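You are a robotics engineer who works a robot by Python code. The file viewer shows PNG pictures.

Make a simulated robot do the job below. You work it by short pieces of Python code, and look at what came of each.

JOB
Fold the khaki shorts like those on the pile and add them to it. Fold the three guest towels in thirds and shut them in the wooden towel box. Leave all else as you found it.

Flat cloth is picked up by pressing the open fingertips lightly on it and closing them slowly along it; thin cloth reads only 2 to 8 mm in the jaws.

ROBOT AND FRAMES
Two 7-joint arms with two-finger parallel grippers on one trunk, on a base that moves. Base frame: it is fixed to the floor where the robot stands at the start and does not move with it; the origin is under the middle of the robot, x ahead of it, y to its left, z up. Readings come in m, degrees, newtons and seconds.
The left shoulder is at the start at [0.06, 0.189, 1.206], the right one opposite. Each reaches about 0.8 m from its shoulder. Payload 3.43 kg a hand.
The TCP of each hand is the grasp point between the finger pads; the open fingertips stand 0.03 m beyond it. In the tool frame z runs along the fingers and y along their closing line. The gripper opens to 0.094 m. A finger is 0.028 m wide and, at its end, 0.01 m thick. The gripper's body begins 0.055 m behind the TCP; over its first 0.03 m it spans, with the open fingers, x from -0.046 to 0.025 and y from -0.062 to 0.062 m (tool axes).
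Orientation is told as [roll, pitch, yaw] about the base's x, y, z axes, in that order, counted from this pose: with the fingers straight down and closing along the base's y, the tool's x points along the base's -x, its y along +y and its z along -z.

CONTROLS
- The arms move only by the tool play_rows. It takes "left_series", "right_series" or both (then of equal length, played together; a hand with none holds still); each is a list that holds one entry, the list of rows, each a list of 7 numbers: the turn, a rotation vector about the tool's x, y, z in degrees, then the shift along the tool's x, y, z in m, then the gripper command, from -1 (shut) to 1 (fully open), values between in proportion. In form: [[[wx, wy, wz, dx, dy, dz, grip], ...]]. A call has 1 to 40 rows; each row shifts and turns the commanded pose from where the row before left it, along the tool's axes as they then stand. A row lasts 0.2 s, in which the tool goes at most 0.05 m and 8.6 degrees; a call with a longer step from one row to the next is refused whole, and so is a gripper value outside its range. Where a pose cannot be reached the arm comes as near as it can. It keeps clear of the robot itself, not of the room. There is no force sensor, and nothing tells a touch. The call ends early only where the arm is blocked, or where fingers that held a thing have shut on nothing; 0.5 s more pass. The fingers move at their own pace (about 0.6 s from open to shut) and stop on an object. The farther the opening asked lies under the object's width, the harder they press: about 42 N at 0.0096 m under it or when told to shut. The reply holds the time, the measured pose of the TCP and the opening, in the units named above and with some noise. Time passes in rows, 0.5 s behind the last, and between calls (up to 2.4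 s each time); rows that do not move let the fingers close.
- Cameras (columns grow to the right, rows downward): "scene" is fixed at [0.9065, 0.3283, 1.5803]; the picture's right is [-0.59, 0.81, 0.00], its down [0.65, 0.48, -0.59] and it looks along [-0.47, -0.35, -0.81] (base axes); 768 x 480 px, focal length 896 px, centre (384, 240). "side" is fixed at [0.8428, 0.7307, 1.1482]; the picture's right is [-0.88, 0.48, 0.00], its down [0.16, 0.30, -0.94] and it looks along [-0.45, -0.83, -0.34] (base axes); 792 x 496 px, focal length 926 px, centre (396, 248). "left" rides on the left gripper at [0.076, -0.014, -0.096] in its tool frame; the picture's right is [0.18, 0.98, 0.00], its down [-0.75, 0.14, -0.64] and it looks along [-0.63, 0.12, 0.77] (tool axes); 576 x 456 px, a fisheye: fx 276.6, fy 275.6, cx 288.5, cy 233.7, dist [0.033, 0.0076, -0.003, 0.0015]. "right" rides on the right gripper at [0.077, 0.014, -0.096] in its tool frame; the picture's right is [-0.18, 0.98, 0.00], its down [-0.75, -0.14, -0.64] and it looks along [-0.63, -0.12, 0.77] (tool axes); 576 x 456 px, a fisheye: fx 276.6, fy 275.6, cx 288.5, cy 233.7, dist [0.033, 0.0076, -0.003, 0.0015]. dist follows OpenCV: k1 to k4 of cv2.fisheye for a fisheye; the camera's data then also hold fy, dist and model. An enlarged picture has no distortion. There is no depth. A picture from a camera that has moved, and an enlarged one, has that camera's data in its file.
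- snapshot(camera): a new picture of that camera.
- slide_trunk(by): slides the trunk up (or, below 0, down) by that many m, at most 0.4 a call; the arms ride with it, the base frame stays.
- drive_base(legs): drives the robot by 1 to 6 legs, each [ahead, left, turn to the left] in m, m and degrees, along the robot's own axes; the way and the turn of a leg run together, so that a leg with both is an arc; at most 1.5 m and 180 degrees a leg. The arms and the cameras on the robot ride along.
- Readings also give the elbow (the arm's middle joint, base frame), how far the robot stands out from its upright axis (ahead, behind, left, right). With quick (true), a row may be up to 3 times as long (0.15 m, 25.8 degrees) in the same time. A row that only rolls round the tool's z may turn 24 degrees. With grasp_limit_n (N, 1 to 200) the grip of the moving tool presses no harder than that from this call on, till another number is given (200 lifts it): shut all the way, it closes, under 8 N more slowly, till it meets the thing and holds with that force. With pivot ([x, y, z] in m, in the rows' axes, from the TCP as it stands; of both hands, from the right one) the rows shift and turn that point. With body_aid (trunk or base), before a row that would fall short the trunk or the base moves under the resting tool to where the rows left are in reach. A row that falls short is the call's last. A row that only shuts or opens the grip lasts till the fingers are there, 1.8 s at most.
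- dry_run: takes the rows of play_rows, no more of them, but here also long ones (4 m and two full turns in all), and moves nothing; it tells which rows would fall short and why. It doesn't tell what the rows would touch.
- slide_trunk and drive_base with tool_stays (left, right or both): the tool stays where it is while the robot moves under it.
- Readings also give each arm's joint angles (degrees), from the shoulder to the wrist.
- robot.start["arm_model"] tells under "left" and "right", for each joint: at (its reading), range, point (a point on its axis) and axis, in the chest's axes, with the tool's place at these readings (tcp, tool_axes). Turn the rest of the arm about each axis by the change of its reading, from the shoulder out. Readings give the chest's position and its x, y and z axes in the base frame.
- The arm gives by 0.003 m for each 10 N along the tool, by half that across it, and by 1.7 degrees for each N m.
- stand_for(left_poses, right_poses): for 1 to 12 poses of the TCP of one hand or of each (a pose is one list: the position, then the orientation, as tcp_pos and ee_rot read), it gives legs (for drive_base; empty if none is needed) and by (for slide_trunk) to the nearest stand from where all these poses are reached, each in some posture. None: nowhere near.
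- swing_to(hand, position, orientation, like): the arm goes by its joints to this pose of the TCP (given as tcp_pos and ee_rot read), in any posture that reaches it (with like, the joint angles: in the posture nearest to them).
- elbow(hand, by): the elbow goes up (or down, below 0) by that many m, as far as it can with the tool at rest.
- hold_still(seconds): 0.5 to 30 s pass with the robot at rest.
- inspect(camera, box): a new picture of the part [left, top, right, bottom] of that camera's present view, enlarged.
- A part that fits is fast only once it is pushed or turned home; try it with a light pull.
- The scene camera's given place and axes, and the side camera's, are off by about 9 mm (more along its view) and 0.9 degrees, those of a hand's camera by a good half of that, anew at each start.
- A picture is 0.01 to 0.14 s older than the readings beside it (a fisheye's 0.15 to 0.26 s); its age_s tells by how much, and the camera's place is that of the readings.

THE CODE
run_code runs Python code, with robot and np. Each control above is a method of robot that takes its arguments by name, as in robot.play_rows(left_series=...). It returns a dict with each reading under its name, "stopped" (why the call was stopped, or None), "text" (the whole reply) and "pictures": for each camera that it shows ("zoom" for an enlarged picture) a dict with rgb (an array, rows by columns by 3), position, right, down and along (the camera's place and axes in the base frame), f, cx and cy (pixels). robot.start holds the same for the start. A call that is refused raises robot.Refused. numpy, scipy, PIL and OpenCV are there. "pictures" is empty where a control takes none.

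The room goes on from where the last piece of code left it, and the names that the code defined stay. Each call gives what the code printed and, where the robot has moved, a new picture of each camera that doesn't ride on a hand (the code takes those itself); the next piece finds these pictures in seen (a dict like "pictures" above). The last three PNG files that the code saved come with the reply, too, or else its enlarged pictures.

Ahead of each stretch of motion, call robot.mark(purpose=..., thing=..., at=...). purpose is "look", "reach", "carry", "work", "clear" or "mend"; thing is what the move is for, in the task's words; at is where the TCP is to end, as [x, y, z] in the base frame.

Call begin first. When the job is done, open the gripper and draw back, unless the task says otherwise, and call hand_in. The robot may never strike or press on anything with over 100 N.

Request:
begin()

```text
The code runs in /workdir/runs/start0.
clock: 0.0
left_tcp_pos: [0.5078, 0.2977, 0.9466]
left_ee_rot: [0.1, 0.1, 0.1]
left_opening: 0.094
left_joint angles: [13.5, 50.0, 10.4, 85.1, -0.3, 34.5, -13.2]
left_elbow: [0.329, 0.254, 1.356]
right_tcp_pos: [0.3489, -0.0475, 0.9662]
right_ee_rot: [0.1, -0.3, 0.2]
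right_opening: 0.094
right_joint angles: [-26.1, 24.3, 26.7, 113.1, -0.1, 15.4, 26.0]
right_elbow: [0.249, -0.0961, 1.4228]
trunk travel left (down, up): [-0.778, 0.212]
robot x, y, heading: [0.0002, -0.0, -0.3]
stands out: [0.56, 0.23, 0.36, 0.28]
chest position: [0.0023, 0.001, 1.2053]
chest axes: [[1.0, 0.0, -0.0019], [0.0, 1.0, -0.0008], [0.0019, 0.0008, 1.0]]
at 0 s; pictures: scene, side
```

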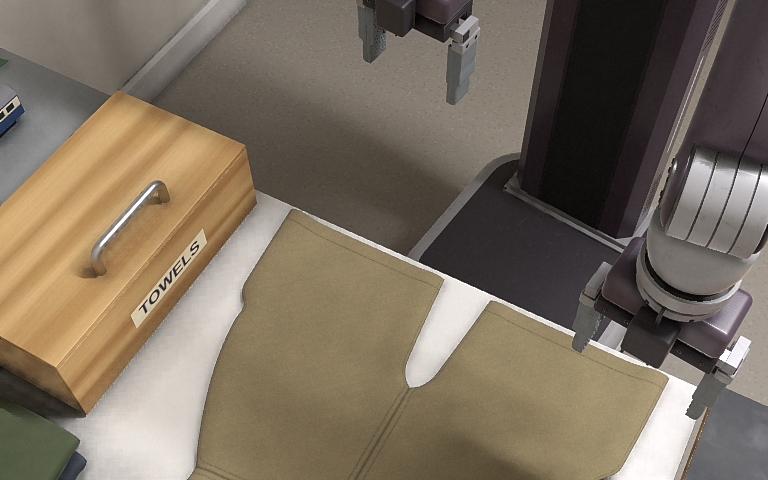

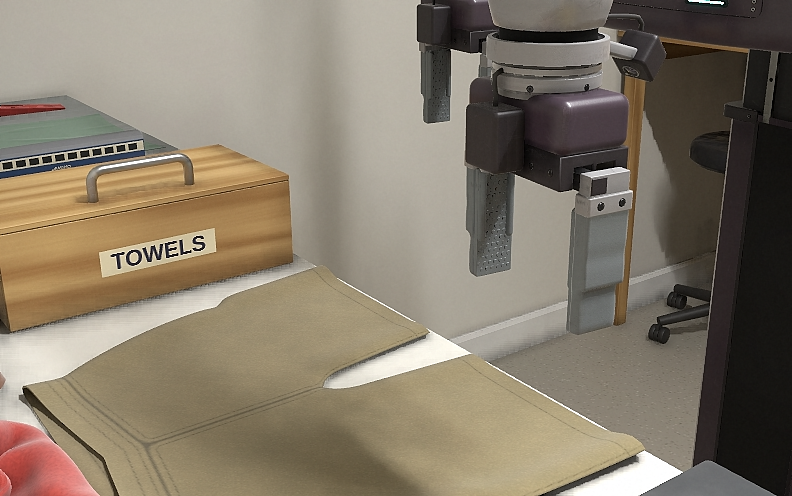

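```python
from PIL import Image
import cv2, json
print(robot.start.keys())
print(robot.start['arm_model'])
def save(p,name,scale=1):
    im=Image.fromarray(p['rgb'])
    if scale!=1: im=im.resize((int(im.width*scale),int(im.height*scale)),Image.LANCZOS)
    im.save(name)
L=robot.snapshot(camera='left'); R=robot.snapshot(camera='right')
print(L.keys())
pl=L['pictures']['left']; pr=R['pictures']['right']
print({k:v for k,v in pl.items() if k!='rgb'})
print({k:v for k,v in pr.items() if k!='rgb'})
save(pl,'l.png',2);save(pr,'r.png',2)
```

```text
dict_keys(['stopped', 'text', 'clock', 'left_tcp_pos', 'left_ee_rot', 'left_opening', 'left_joint angles', 'left_elbow', 'right_tcp_pos', 'right_ee_rot', 'right_opening', 'right_joint angles', 'right_elbow', 'trunk travel left (down, up)', 'robot x, y, heading', 'stands out', 'chest position', 'chest axes', 'pictures', 'arm_model'])
{'left': {'at': [13.54, 49.95, 10.4, 85.08, -0.33, 34.54, -13.2], 'range': [[-129.0, 129.0], [-18.0, 155.0], [-26.0, 95.0], [2.0, 147.0], [-164.0, 164.0], [-115.0, 55.0], [-172.0, 172.0]], 'point': [[0.0579, 0.188, -0.0993], [0.0577, 0.1879, 0.0007], [0.1757, 0.2162, 0.1031], [0.3264, 0.2525, 0.1518], [0.402, 0.2708, 0.1003], [0.5037, 0.2953, -0.0509], [0.5038, 0.2956, -0.1209]], 'axis': [[-0.0019, -0.0008, 1.0], [-0.2341, 0.9722, 0.0003], [-0.2341, 0.9722, 0.0003], [-0.2341, 0.9722, 0.0003], [-0.5531, -0.1335, 0.8223], [-0.2296, 0.9733, 0.0036], [-0.0015, -0.004, 1.0]], 'slides': [False, False, False, False, False, False, False], 'tcp': [0.504, 0.2961, -0.2559], 'tool_axes': [[-1.0, -0.0012, -0.0015], [-0.0012, 1.0, 0.004], [0.0015, 0.004, -1.0]]}, 'right': {'at': [-26.08, 24.33, 26.73, 113.09, -0.07, 15.38, 25.97], 'range': [[-129.0, 129.0], [-18.0, 155.0], [-26.0, 95.0], [2.0, 147.0], [-164.0, 164.0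], [-115.0, 55.0], [-172.0, 172.0]], 'point': [[0.0579, -0.1897, -0.0996], [0.0577, -0.1898, 0.0004], [0.1162, -0.1611, 0.1452], [0.2465, -0.0973, 0.2182], [0.2979, -0.0722, 0.1446], [0.3433, -0.05, -0.0323], [0.344, -0.0497, -0.1023]], 'axis': [[0.0019, 0.0008, -1.0], [-0.4397, 0.8982, -0.0001], [-0.4397, 0.8982, -0.0001], [-0.4397, 0.8982, -0.0001], [0.247, 0.1208, -0.9614], [-0.4407, 0.8977, -0.0004], [0.0092, 0.004, -0.9999]], 'slides': [False, False, False, False, False, False, False], 'tcp': [0.3452, -0.0492, -0.2373], 'tool_axes': [[-1.0, -0.0031, -0.0092], [-0.0031, 1.0, 0.004], [0.0092, 0.004, -0.9999]]}}
dict_keys(['stopped', 'text', 'taken', 'pictures'])
{'position': array([0.431 , 0.2832, 1.0428]), 'right': array([-0.1849,  0.9828,  0.0037]), 'down': array([0.7559, 0.1399, 0.6395]), 'along': array([ 0.628 ,  0.121 , -0.7688]), 'f': 276.6, 'cx': 288.5, 'cy': 233.7, 'fy': 275.6, 'dist': array([ 0.033 ,  0.0076, -0.003 ,  0.0015]), 'model': 'fisheye', 'age_s': 0.202}
{'position': array([ 0.2724, -0.0339,  1.0633]), 'right': array([0.1817, 0.9834, 0.0037]), 'down': array([ 0.7513, -0.1413,  0.6445]), 'along': array([ 0.6343, -0.1144, -0.7645]), 'f': 276.6, 'cx': 288.5, 'cy': 233.7, 'fy': 275.6, 'dist': array([ 0.033 ,  0.0076, -0.003 ,  0.0015]), 'model': 'fisheye', 'age_s': 0.154}
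at 0 s; pictures: l.png, r.png
```

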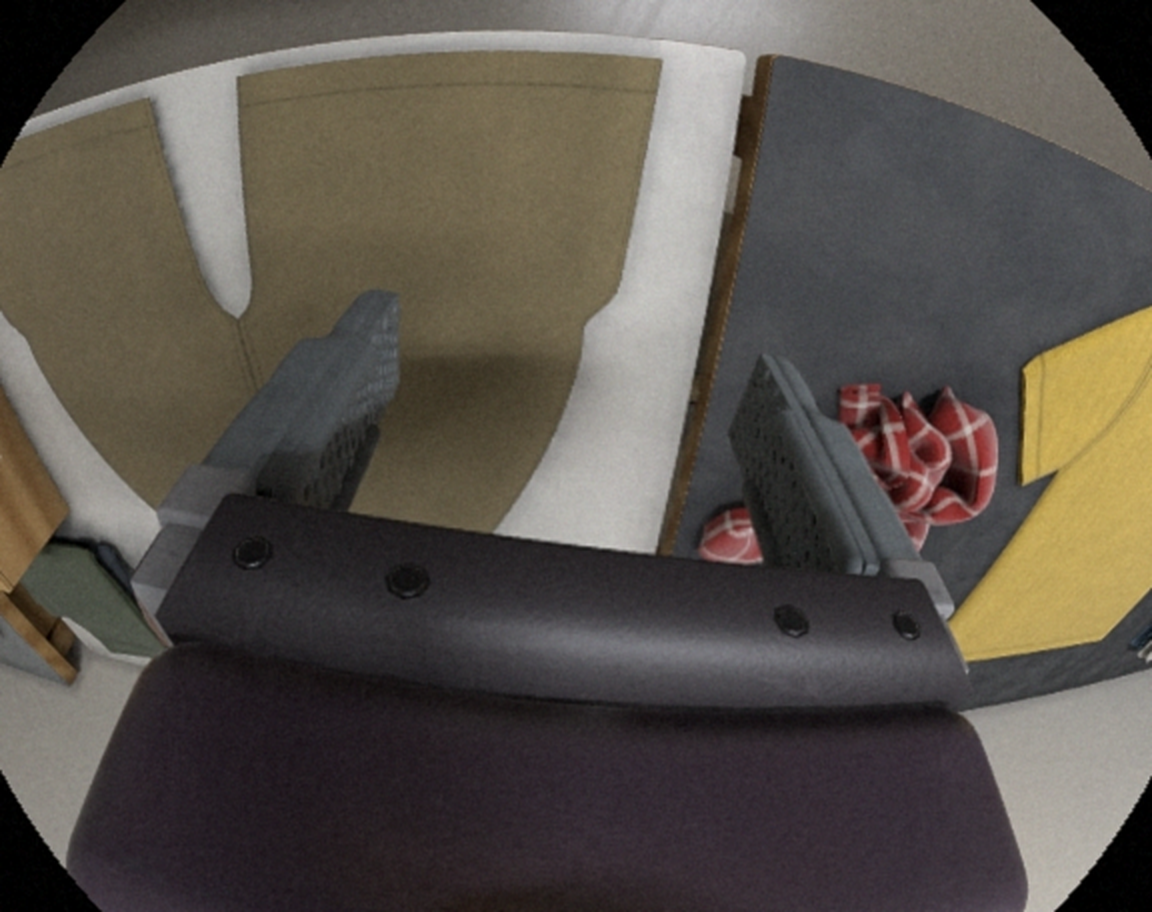

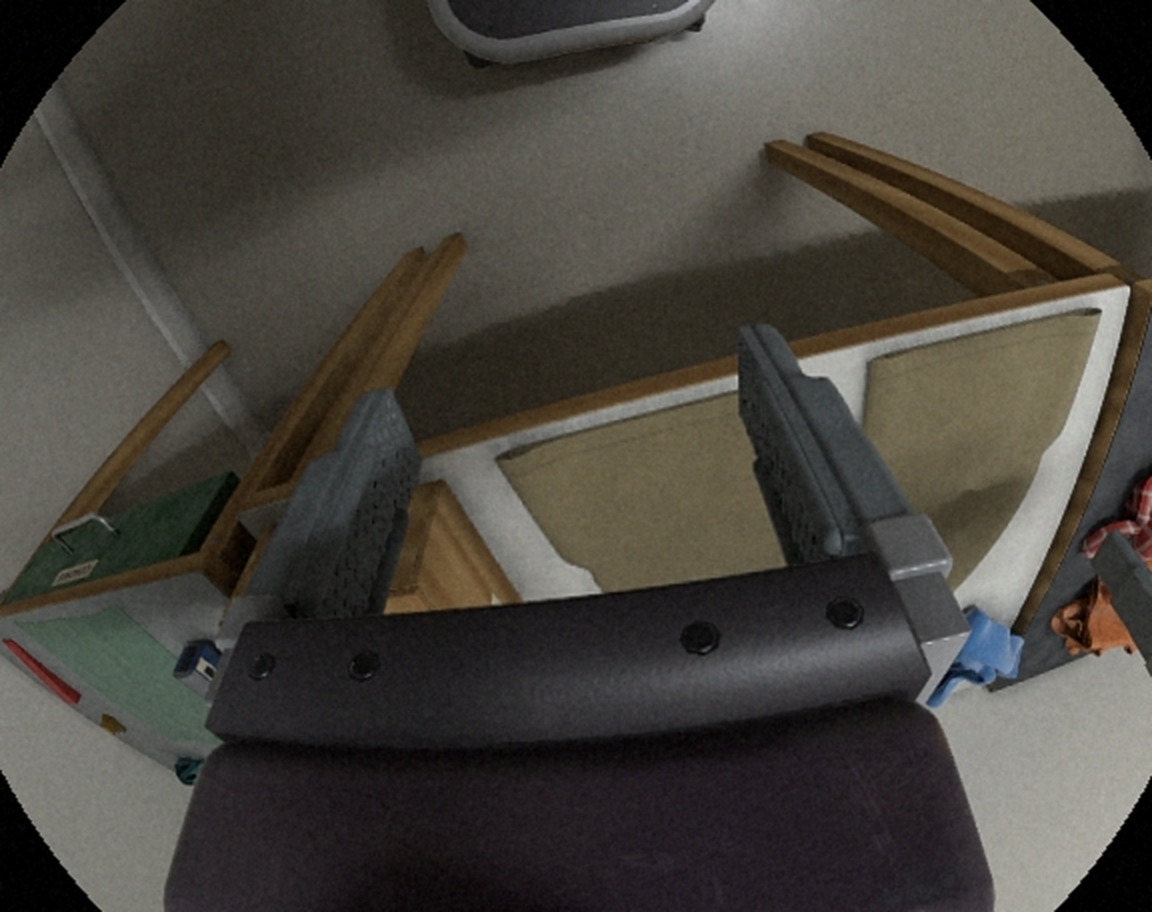

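```python
from scipy.spatial.transform import Rotation as Rot
def ray(p,u,v):
    fx=p['f']; fy=p.get('fy',fx)
    x=(u-p['cx'])/fx; y=(v-p['cy'])/fy
    if p.get('model')=='fisheye':
        k=p['dist']; td=np.hypot(x,y); t=td
        for _ in range(20):
            t=td/(1+k[0]*t**2+k[1]*t**4+k[2]*t**6+k[3]*t**8)
        s=np.sin(t)/max(td,1e-9); d=np.array([x*s,y*s,np.cos(t)])
    else: d=np.array([x,y,1.])
    w=d[0]*np.array(p['right'])+d[1]*np.array(p['down'])+d[2]*np.array(p['along'])
    return np.array(p['position']), w/np.linalg.norm(w)
def onz(p,u,v,z):
    o,d=ray(p,u,v); return o+d*(z-o[2])/d[2]
def proj(p,X):
    X=np.asarray(X,float)-np.array(p['position'])
    x=X@np.array(p['right']); y=X@np.array(p['down']); z=X@np.array(p['along'])
    fx=p['f']; fy=p.get('fy',fx)
    if p.get('model')=='fisheye':
        r=np.hypot(x,y); t=np.arctan2(r,z); k=p['dist']
        td=t*(1+k[0]*t**2+k[1]*t**4+k[2]*t**6+k[3]*t**8); s=td/np.maximum(r,1e-9)
        u=p['cx']+fx*x*s; v=p['cy']+fy*y*s
        u=np.where(t>1.5,-1e4,u)
    else:
        u=p['cx']+fx*x/z; v=p['cy']+fy*y/z
        u=np.where(z<=0,-1e4,u)
    return np.stack([u,v],-1)
def tri(obs):
    A=np.zeros((3,3));b=np.zeros(3);rs=[]
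    for p,u,v in obs:
        o,d=ray(p,u,v); M=np.eye(3)-np.outer(d,d); A+=M;b+=M@o; rs.append((o,M))
    X=np.linalg.solve(A,b)
    return X.round(4),[round(float(np.linalg.norm(M@(X-o))),4) for o,M in rs]
def ortho(p,z,xr,yr,res=0.001,grid=0.05,name=None):
    # image: up=+x, left=+y
    xs=np.arange(xr[1],xr[0],-res); ys=np.arange(yr[1],yr[0],-res)
    Y,X=np.meshgrid(ys,xs); P=np.stack([X,Y,np.full_like(X,z)],-1)
    uv=proj(p,P).astype(np.float32)
    im=cv2.remap(np.ascontiguousarray(p['rgb']),uv[...,0],uv[...,1],cv2.INTER_CUBIC)
    if grid:
        ov=im.copy()
        for gx in np.arange(np.ceil(xr[0]/grid)*grid,xr[1],grid):
            r=int(round((xr[1]-gx)/res)); cv2.line(ov,(0,r),(im.shape[1],r),(0,255,255),1)
        for gy in np.arange(np.ceil(yr[0]/grid)*grid,yr[1],grid):
            c=int(round((yr[1]-gy)/res)); cv2.line(ov,(c,0),(c,im.shape[0]),(0,255,255),1)
        im=cv2.addWeighted(ov,0.3,im,0.7,0)
        for gx in np.arange(np.ceil(xr[0]/grid)*grid,xr[1],grid):
            r=int(round((xr[1]-gx)/res)); cv2.putText(im,'%.2f'%gx,(2,r-2),0,0.4,(255,255,0),1)
        for gy in np.arange(np.ceil(yr[0]/grid)*grid,yr[1],grid):
            c=int(round((yr[1]-gy)/res)); cv2.putText(im,'%.2f'%gy,(c+2,12),0,0.35,(255,255,0),1)
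    if name: Image.fromarray(im).save(name)
    return im
sc=robot.start['pictures']['scene']; sd=robot.start['pictures']['side']
sc0,sd0,pl0,pr0=sc,sd,pl,pr
print({k:v for k,v in sc.items() if k!='rgb'})
pts={'Rout':[(sc,292,209),(sd,322,266),(pr,497/2,458/2)],
'Rin':[(sc,444,280),(sd,430,333),(pl,150/2,98/2)],
'Lin':[(sc,491,300),(sd,472,354),(pl,238/2,76/2),(pr,868/2,361/2)],
'Lout':[(sc,668,377),(sd,644,447),(pl,662/2,59/2),(pr,1101/2,310/2)],
'crotch':[(sc,411,388),(sd,325,383),(pl,237/2,318/2)]}
for k,o in pts.items(): print(k,tri(o),tri(o[:2]))
save(sc,'sc.png',2);save(sd,'sd.png',2)
```

```text
{'position': array([0.9065, 0.3283, 1.5803]), 'right': array([-0.591 ,  0.8067,  0.    ]), 'down': array([ 0.6526,  0.4781, -0.5878]), 'along': array([-0.4742, -0.3474, -0.809 ]), 'f': 895.7, 'cx': 384.0, 'cy': 240.0, 'age_s': 0.089}
Rout (array([ 0.472 , -0.1171,  0.7982]), [0.0024, 0.0036, 0.0043]) (array([ 0.471 , -0.1155,  0.7967]), [0.002, 0.002])
Rin (array([0.4474, 0.0731, 0.7889]), [0.0024, 0.0019, 0.0038]) (array([0.4467, 0.0709, 0.7896]), [0.0009, 0.0009])
Lin (array([0.441 , 0.1231, 0.7883]), [0.0022, 0.0059, 0.0059, 0.0117]) (array([0.4369, 0.1243, 0.7887]), [0.0018, 0.0018])
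Lout (array([0.4177, 0.3126, 0.793 ]), [0.0028, 0.0042, 0.0045, 0.0102]) (array([0.4125, 0.3124, 0.7912]), [0.0008, 0.0008])
crotch (array([0.5702, 0.116 , 0.7885]), [0.0012, 0.003, 0.0038]) (array([0.5718, 0.1159, 0.7917]), [0.0003, 0.0003])
at 0 s; pictures: sc.png, sd.png
```

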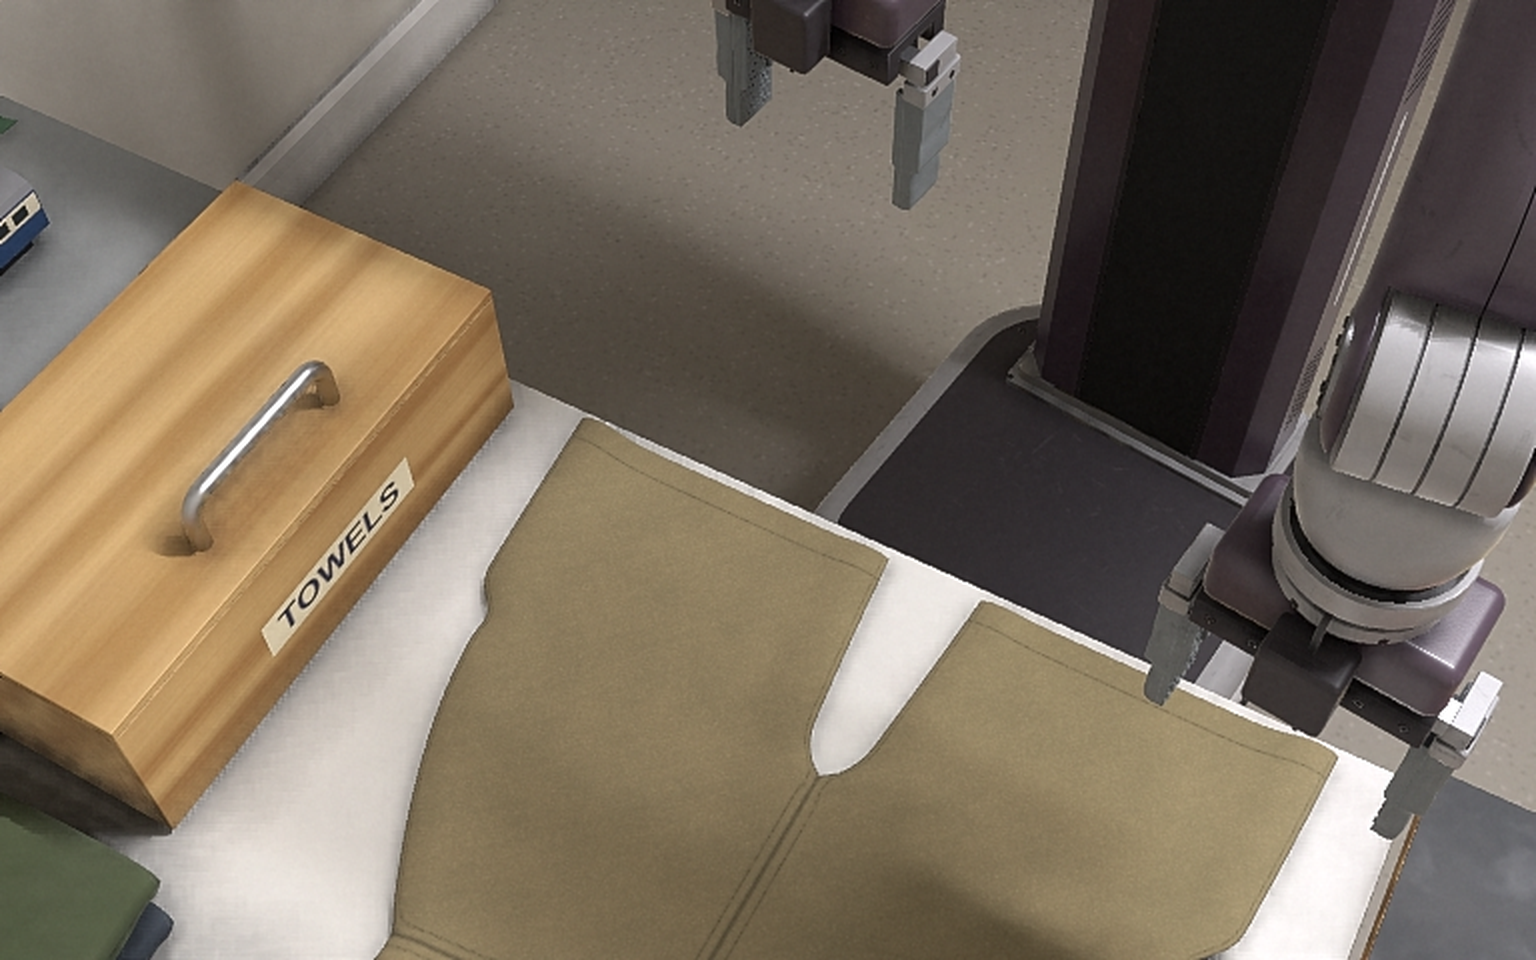

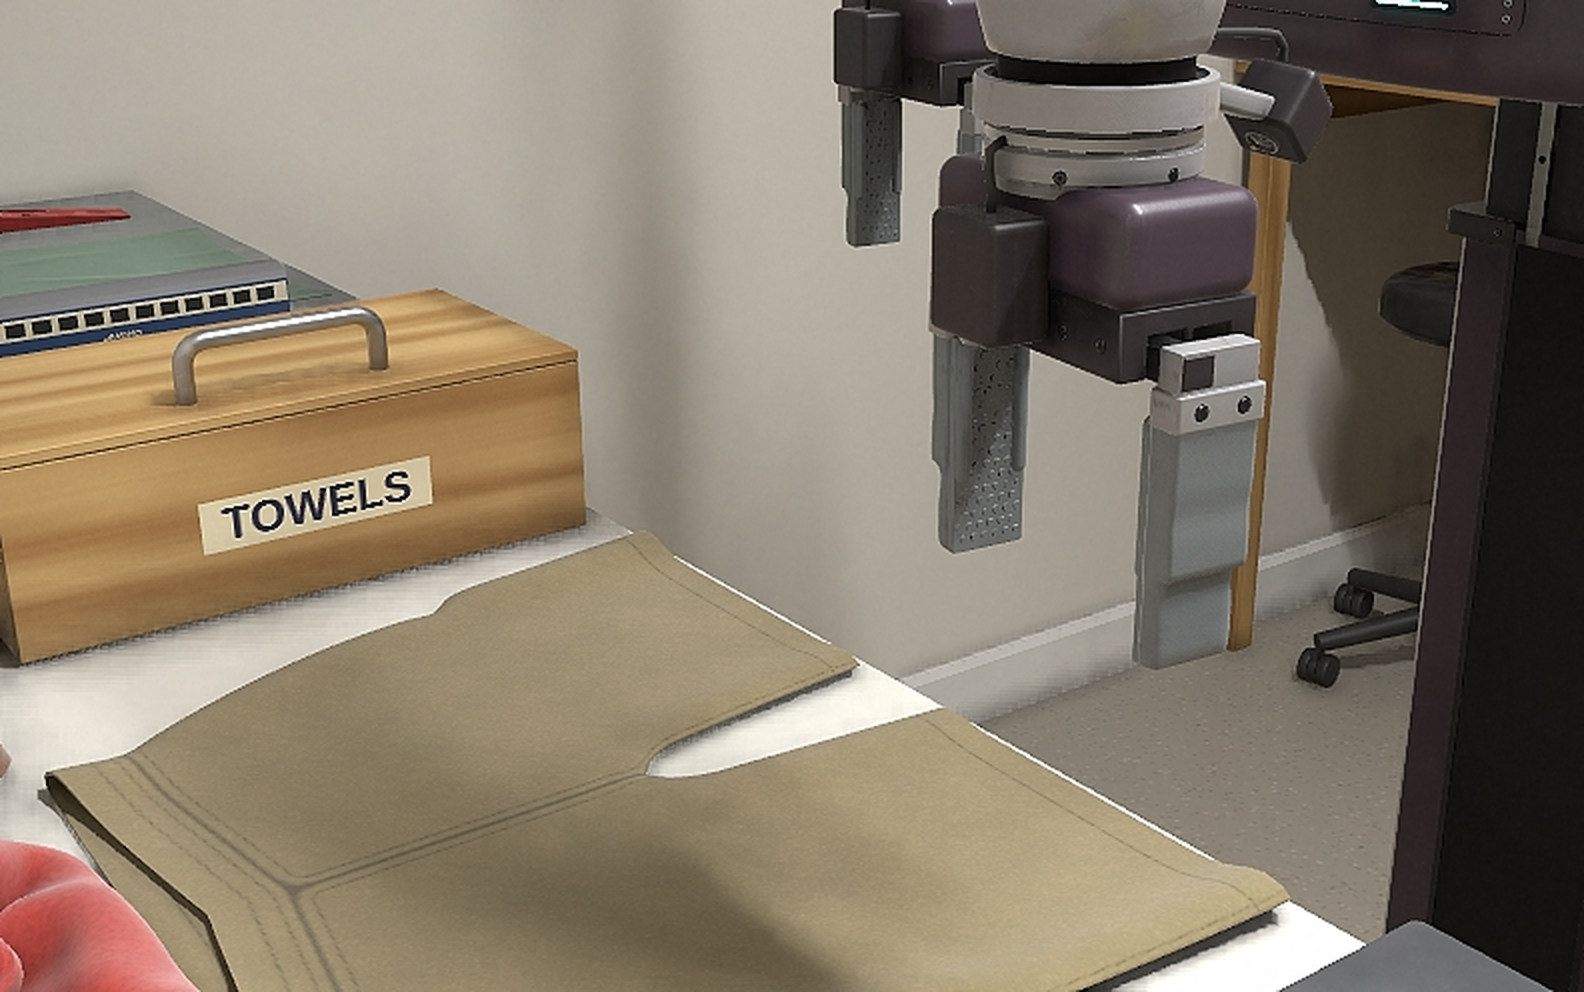

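```python
ZT=0.785
a=ortho(sc,ZT,(0.3,1.2),(-0.6,0.6),0.0015);b=ortho(sd,ZT,(0.3,1.2),(-0.6,0.6),0.0015)
Image.fromarray(np.hstack([a,b])).save('o1.png')
ortho(pl,ZT,(0.2,1.3),(-0.7,1.2),0.0015,0.1,'o2.png')
ortho(pr,ZT,(0.2,1.3),(-1.0,0.9),0.0015,0.1,'o3.png');
```

```text
at 0 s; pictures: o1.png, o2.png, o3.png
```

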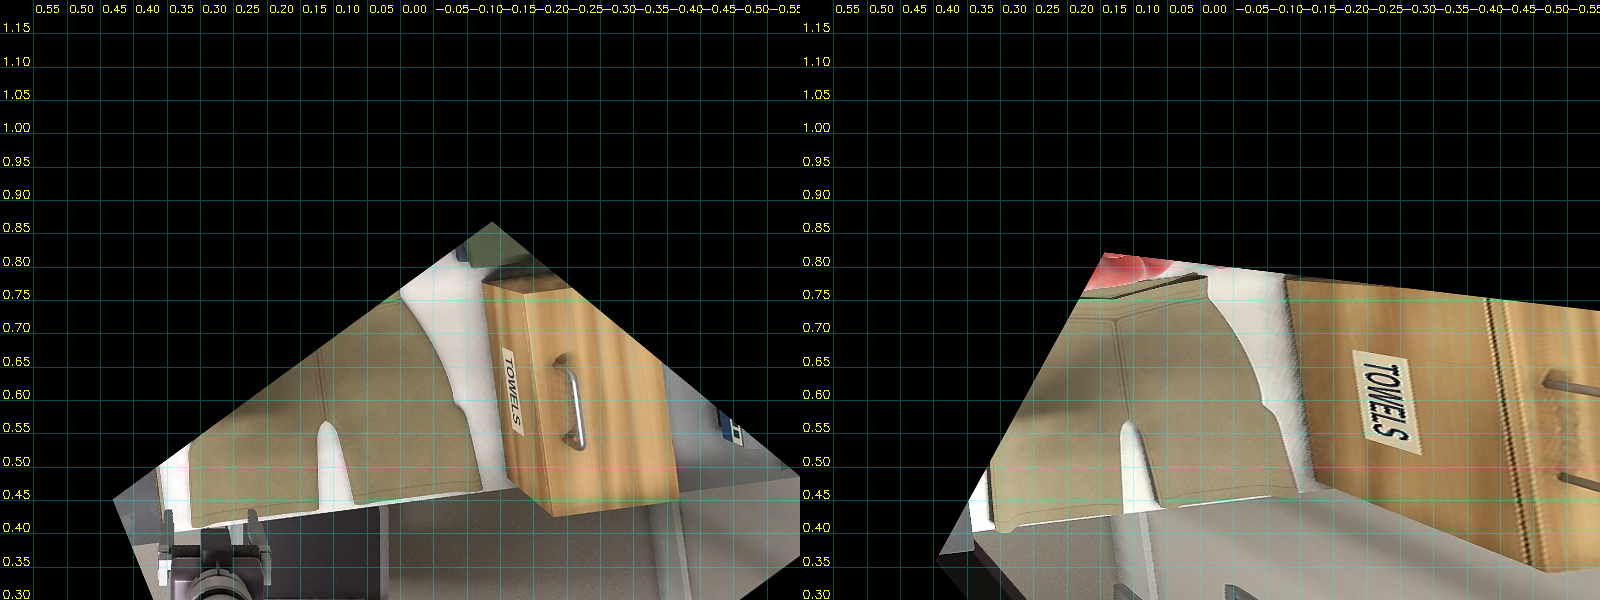

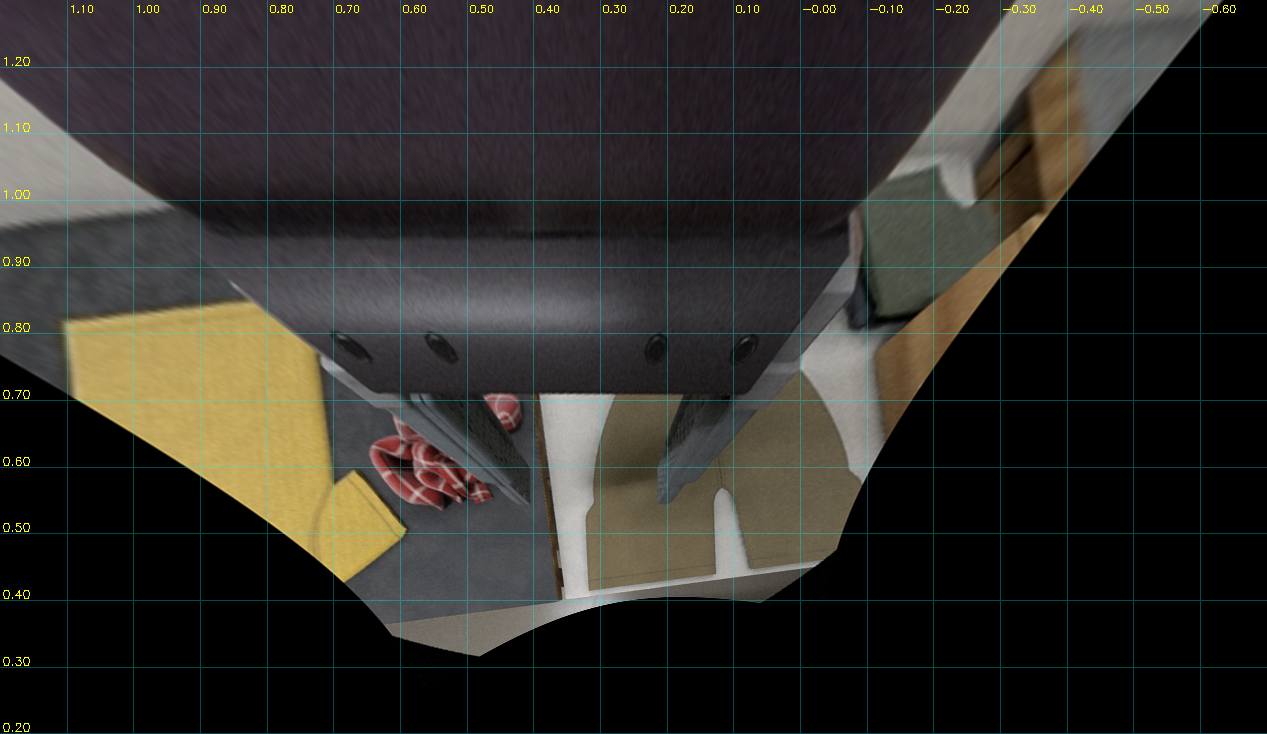

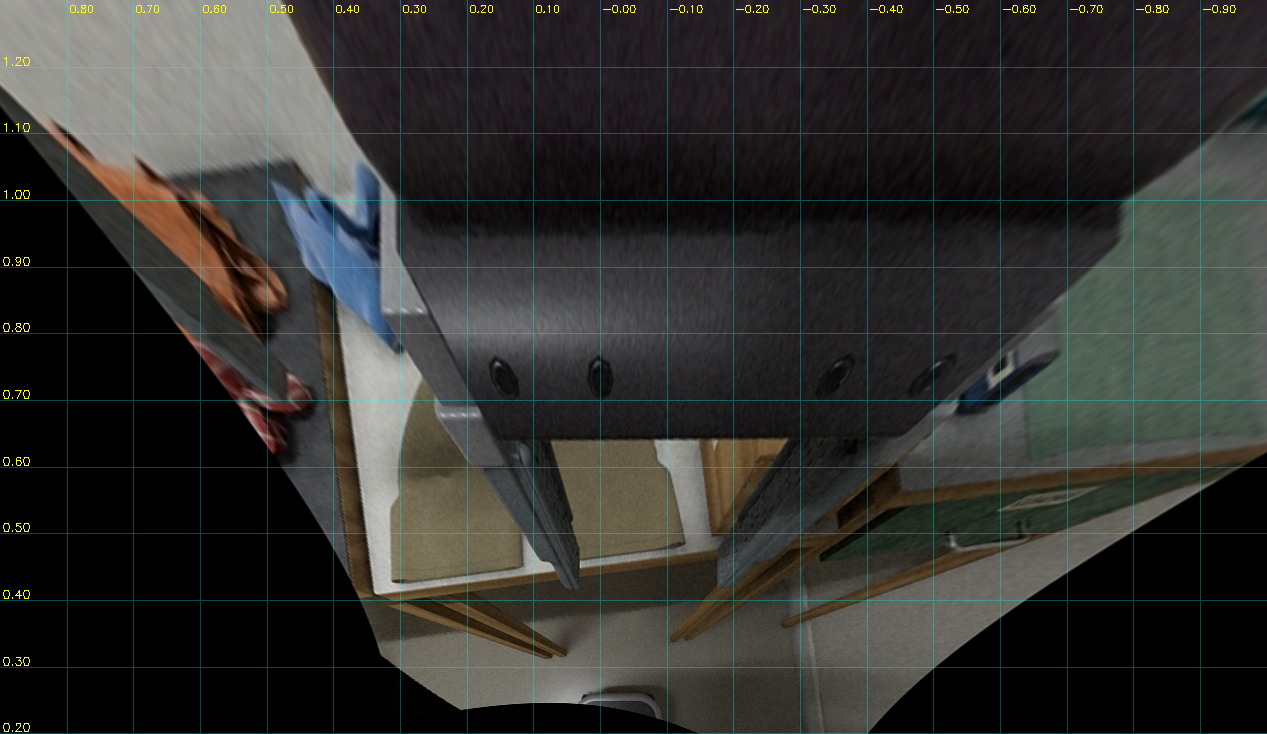

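```python
from scipy.spatial.transform import Slerp
R0=np.diag([-1.,1,-1])
def RM(rpy): return Rot.from_euler('xyz',rpy,degrees=True).as_matrix()@R0
def RPY(Rm): return Rot.from_matrix(Rm@R0).as_euler('xyz',degrees=True)
S=dict(robot.start)
G={'left':1.0,'right':1.0}
def upd(r):
    for k,v in r.items():
        if k not in('pictures','text'): S[k]=v
def cur(h): return np.array(S[h+'_tcp_pos'],float),RM(S[h+'_ee_rot'])
def g_of(w): return float(np.clip(w/0.094*2-1,-1,1))
def rows_from(p,Rm,seq):
    rows=[]
    for q,Q,g in seq:
        d=Rm.T@(q-p); w=Rot.from_matrix(Rm.T@Q).as_rotvec(degrees=True)
        rows.append([*map(float,w),*map(float,d),float(g)]); p,Rm=q,Q
    return rows
def seg(a,b,n,ease=False):
    (p,P,g0),(q,Q,g1)=a,b
    w=Rot.from_matrix(P.T@Q).as_rotvec(); out=[]
    for i in range(1,n+1):
        t=i/n
        out.append((p+(q-p)*t,P@Rot.from_rotvec(w*t).as_matrix(),g0+(g1-g0)*t))
    return out
def nsteps(a,b,v=0.04,wv=8.0):
    return max(1,int(np.ceil(np.linalg.norm(b[0]-a[0])/v-1e-6)),int(np.ceil(np.degrees(Rot.from_matrix(a[1].T@b[1]).magnitude())/wv-1e-6)))
def show(r=None):
    print('t',S['clock'],'stopped',S.get('stopped'),'base',S['robot x, y, heading'],'chest z',S['chest position'][2])
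    for h in('left','right'): print(h,S[h+'_tcp_pos'],S[h+'_ee_rot'],S[h+'_opening'],S[h+'_joint angles'])
print(robot.start['text'])
a=(*cur('right'),1.);b=(np.array([0.56,-0.03,1.15]),RM([0,-18,0]),1.)
rows=rows_from(a[0],a[1],seg(a,b,nsteps(a,b)))
print(robot.dry_run(right_series=[rows]))
```

```text
clock: 0.0
left_tcp_pos: [0.5078, 0.2977, 0.9466]
left_ee_rot: [0.1, 0.1, 0.1]
left_opening: 0.094
left_joint angles: [13.5, 50.0, 10.4, 85.1, -0.3, 34.5, -13.2]
left_elbow: [0.329, 0.254, 1.356]
right_tcp_pos: [0.3489, -0.0475, 0.9662]
right_ee_rot: [0.1, -0.3, 0.2]
right_opening: 0.094
right_joint angles: [-26.1, 24.3, 26.7, 113.1, -0.1, 15.4, 26.0]
right_elbow: [0.249, -0.0961, 1.4228]
trunk travel left (down, up): [-0.778, 0.212]
robot x, y, heading: [0.0002, -0.0, -0.3]
stands out: [0.56, 0.23, 0.36, 0.28]
chest position: [0.0023, 0.001, 1.2053]
chest axes: [[1.0, 0.0, -0.0019], [0.0, 1.0, -0.0008], [0.0019, 0.0008, 1.0]]
{'stopped': None, 'text': 'every row is in reach', 'every row is in reach': '', 'pictures': {}}
at 0 s; pictures: scene, side
```

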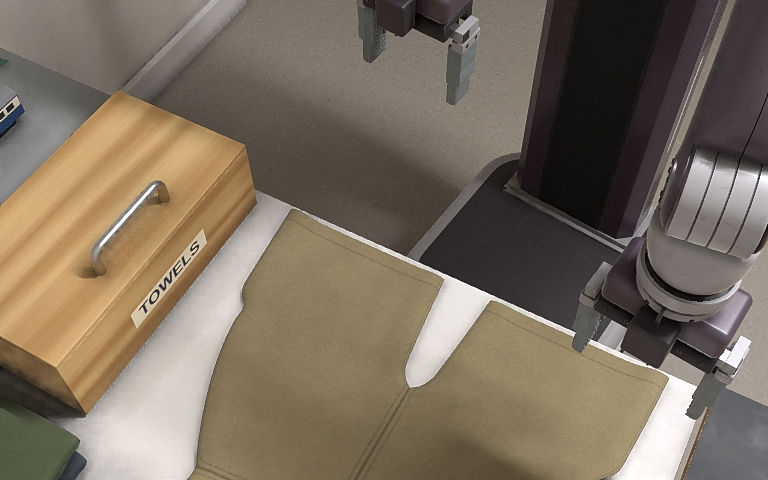

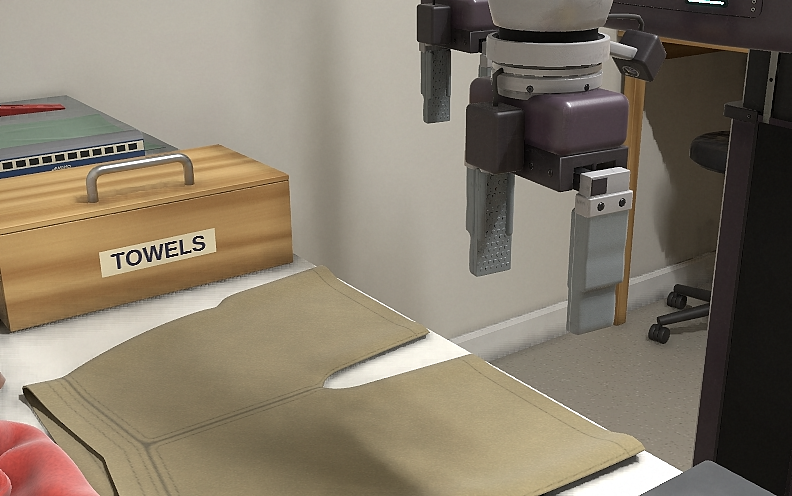

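```python
def play(left=None,right=None,dry=False,**kw):
    """left/right: lists of absolute (p,R,g) per row"""
    n=max(len(left or []),len(right or []))
    args={}
    for h,s in(('left',left),('right',right)):
        if s:
            s=list(s)+[s[-1]]*(n-len(s))
            p,Rm=CMD.get(h) or cur(h)
            args[h]=(rows_from(p,Rm,s),s)
    if dry:
        out=[]
        r=robot.dry_run(**{h+'_series':[v[0][:40]] for h,v in args.items()})
        return r['text']
    for i in range(0,n,40):
        r=robot.play_rows(**{h+'_series':[v[0][i:i+40]] for h,v in args.items()},**kw)
        upd(r)
        j=min(i+40,n)-1
        for h,v in args.items():
            G[h]=v[1][j][2]; CMD[h]=(v[1][j][0],v[1][j][1])
            e=np.linalg.norm(cur(h)[0]-v[1][j][0])
            if e>0.004: print('!!',h,'off by',(cur(h)[0]-v[1][j][0]).round(4))
        if r['stopped']:
            print('STOPPED',r['stopped']); print(r['text'])
            for h in args: CMD[h]=None
            break
    return r
CMD={'left':None,'right':None}
def st(h):
    p,Rm=CMD.get(h) or cur(h); return (p,Rm,G[h])
def W(p,rpy,g): return (np.array(p,float),RM(rpy),g)
def snap(h):
    return robot.snapshot(camera=h)['pictures'][h]
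a=st('right'); b=W([0.63,0.0,1.09],[0,-20,0],1.)
s=seg(a,b,nsteps(a,b))
print(play(right=s,dry=True))
robot.mark(purpose='look',thing='pile of shorts and guest towels',at=[0.63,0.0,1.09])
r=play(right=s); print(r['text'])
p1=snap('right'); save(p1,'r.png',2)
ortho(p1,ZT,(0.5,1.2),(-0.45,0.75),0.001,0.05,'o.png');
```

```text
every row is in reach
clock: 2.1
left_tcp_pos: [0.5084, 0.298, 0.9463]
left_ee_rot: [0.1, 0.2, 0.1]
left_opening: 0.094
left_joint angles: [13.6, 49.9, 10.4, 85.2, -0.3, 34.5, -13.3]
left_elbow: [0.3291, 0.254, 1.357]
right_tcp_pos: [0.6304, -0.0003, 1.0902]
right_ee_rot: [-0.2, -19.6, 0.1]
right_opening: 0.094
right_joint angles: [-20.7, 51.0, 3.5, 60.9, -9.6, 46.5, 26.0]
right_elbow: [0.315, -0.0929, 1.3697]
right joints allow a turn about the tool's z of: [140.0, -190.0]
trunk travel left (down, up): [-0.778, 0.212]
robot x, y, heading: [0.0002, -0.0, -0.3]
stands out: [0.65, 0.23, 0.36, 0.27]
chest position: [0.0036, 0.0012, 1.2052]
chest axes: [[1.0, 0.0, -0.003], [0.0, 1.0, -0.001], [0.003, 0.001, 1.0]]
at 2 s; pictures: scene, side, r.png, o.png
```

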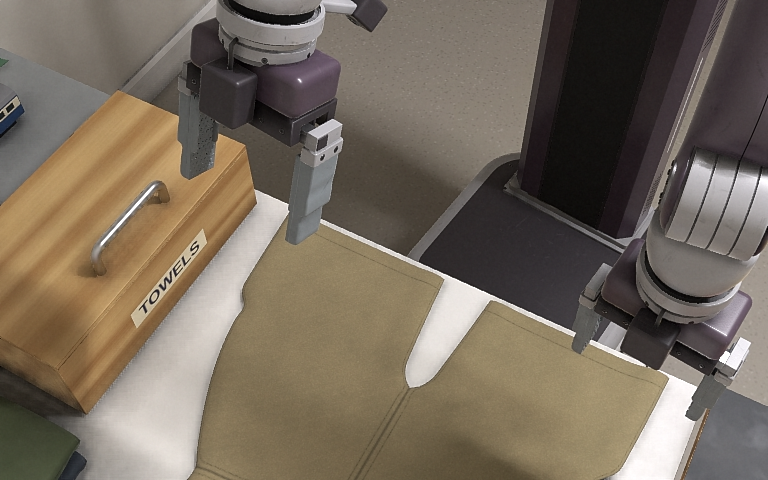

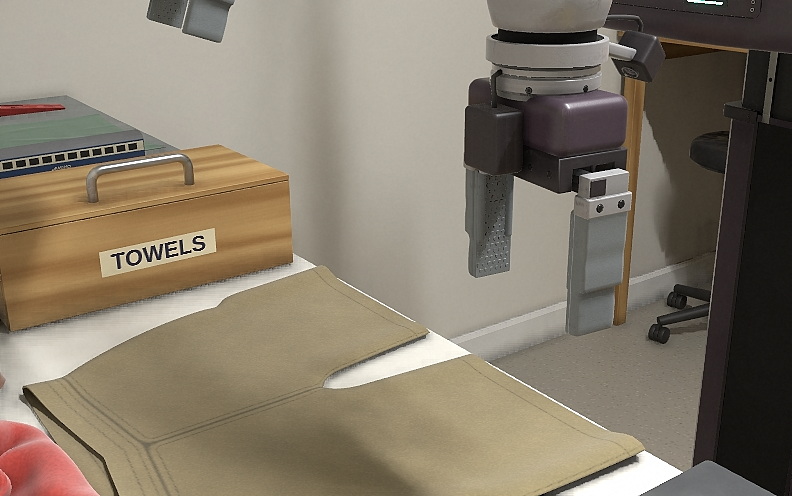

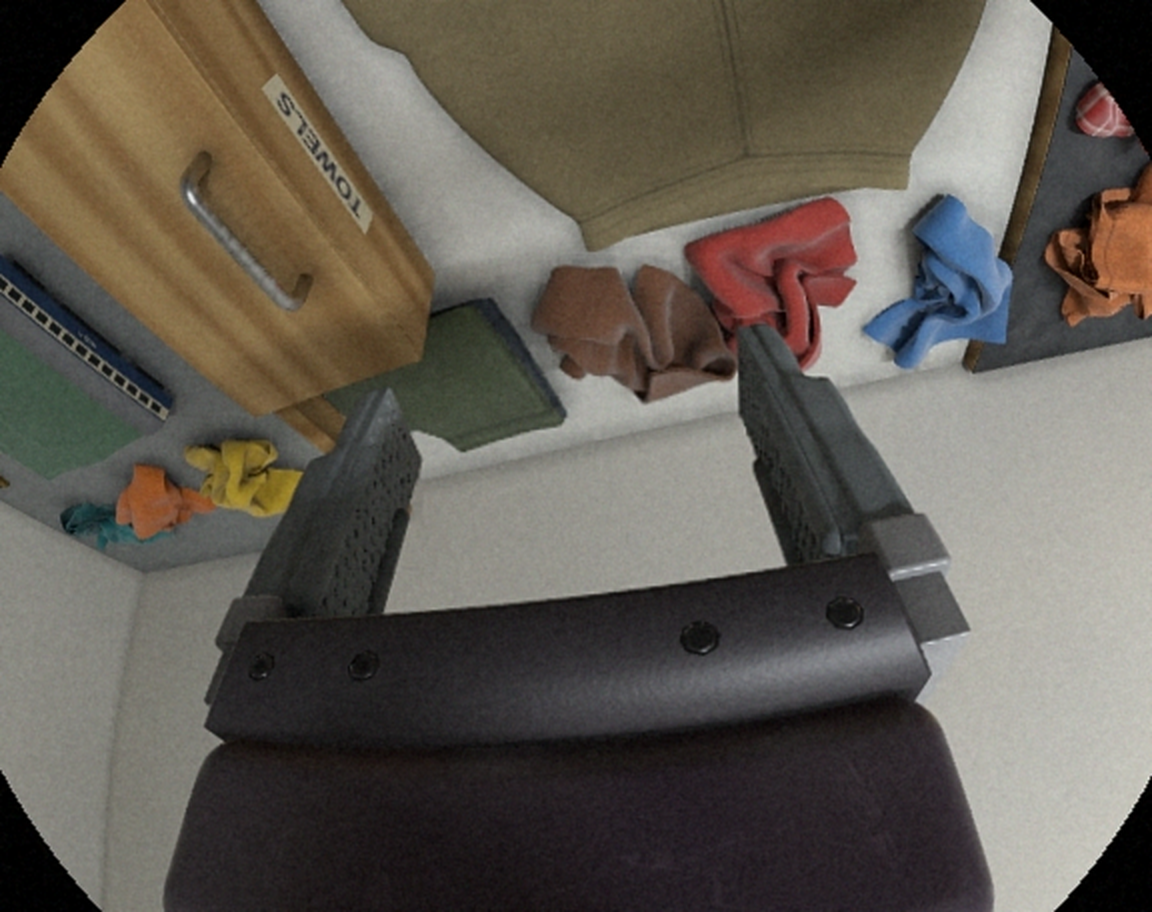

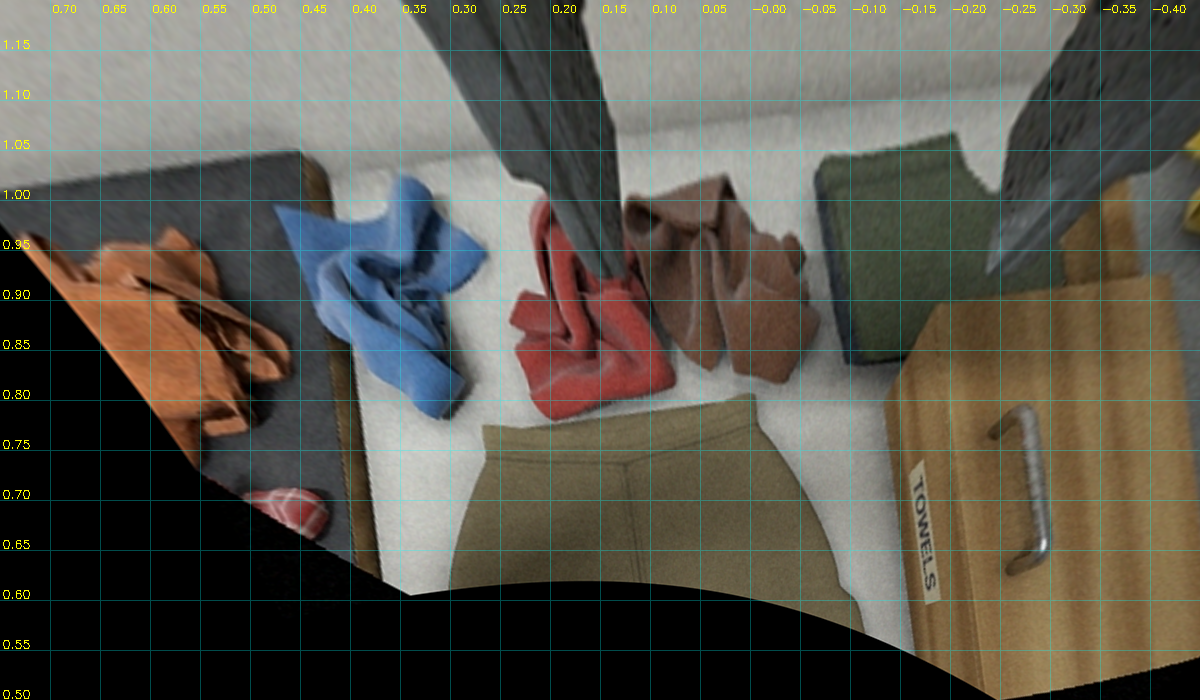

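```python
def insp(cam,box,name=None,flip=False):
    z=robot.inspect(camera=cam,box=box)['pictures']['zoom']
    if name:
        im=Image.fromarray(z['rgb'])
        if flip: im=im.rotate(180)
        im.save(name)
    return z
z1=insp('right',[150,130,300,240],'z1.png',True)
z2=insp('right',[255,85,440,215],'z2.png',True)
z3=insp('right',[400,80,540,200],'z3.png',True)
print({k:(v if k!='rgb' else v.shape) for k,v in z1.items()})
```

```text
{'position': array([0.5267, 0.0139, 1.1562]), 'right': array([0.1727, 0.9831, 0.0596]), 'down': array([ 0.4954, -0.139 ,  0.8575]), 'along': array([ 0.8513, -0.1185, -0.5111]), 'f': 941.4, 'cx': 535.1, 'cy': 477.2, 'age_s': 0.164, 'rgb': (576, 576, 3)}
at 2 s; pictures: z1.png, z2.png, z3.png
```

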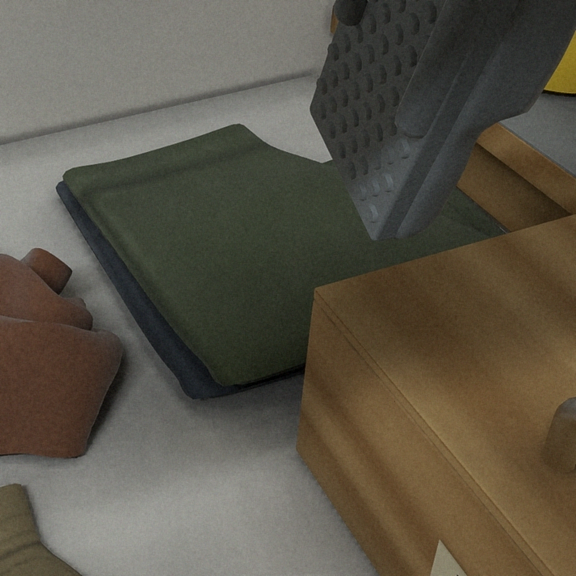

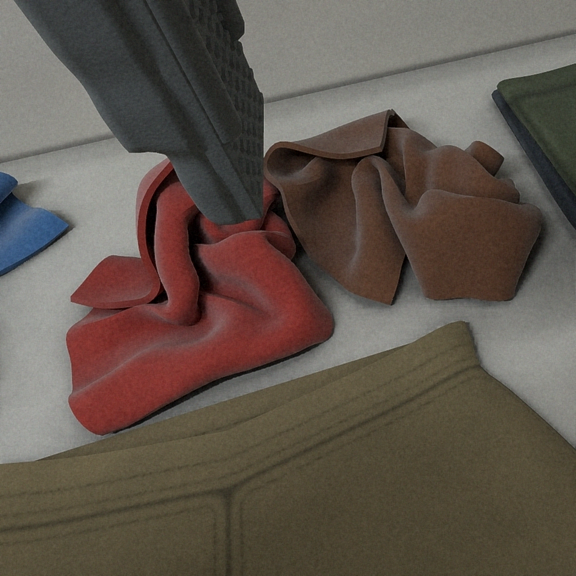

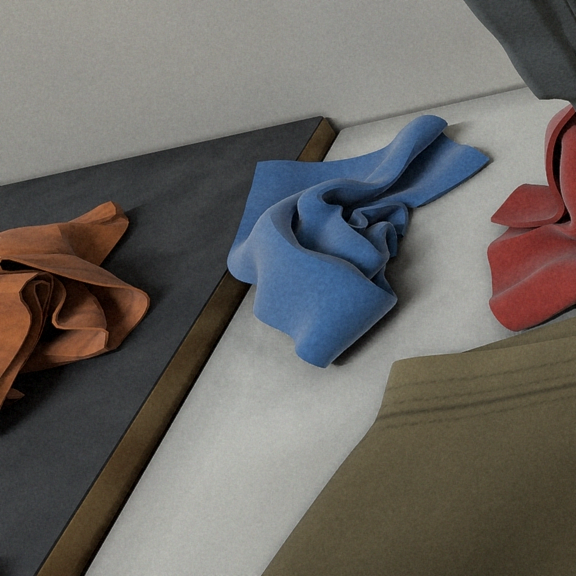

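```python
def bright(z,g=0.6,scale=2,flip=True):
    a=(255*(z['rgb']/255.)**g).astype(np.uint8); im=Image.fromarray(a)
    if flip: im=im.rotate(180)
    return im.resize((im.width*scale,im.height*scale),Image.LANCZOS)
z4=insp('right',[195,140,290,235]); bright(z4).save('z1.png')
z5=insp('right',[140,150,235,245]); bright(z5).save('z2.png')
im=ortho(z1,0.81,(0.72,1.1),(-0.4,0.0),0.0004,0.05); Image.fromarray((255*(im/255.)**0.6).astype(np.uint8)).save('z3.png')
```

```text
at 2 s; pictures: z1.png, z2.png, z3.png
```

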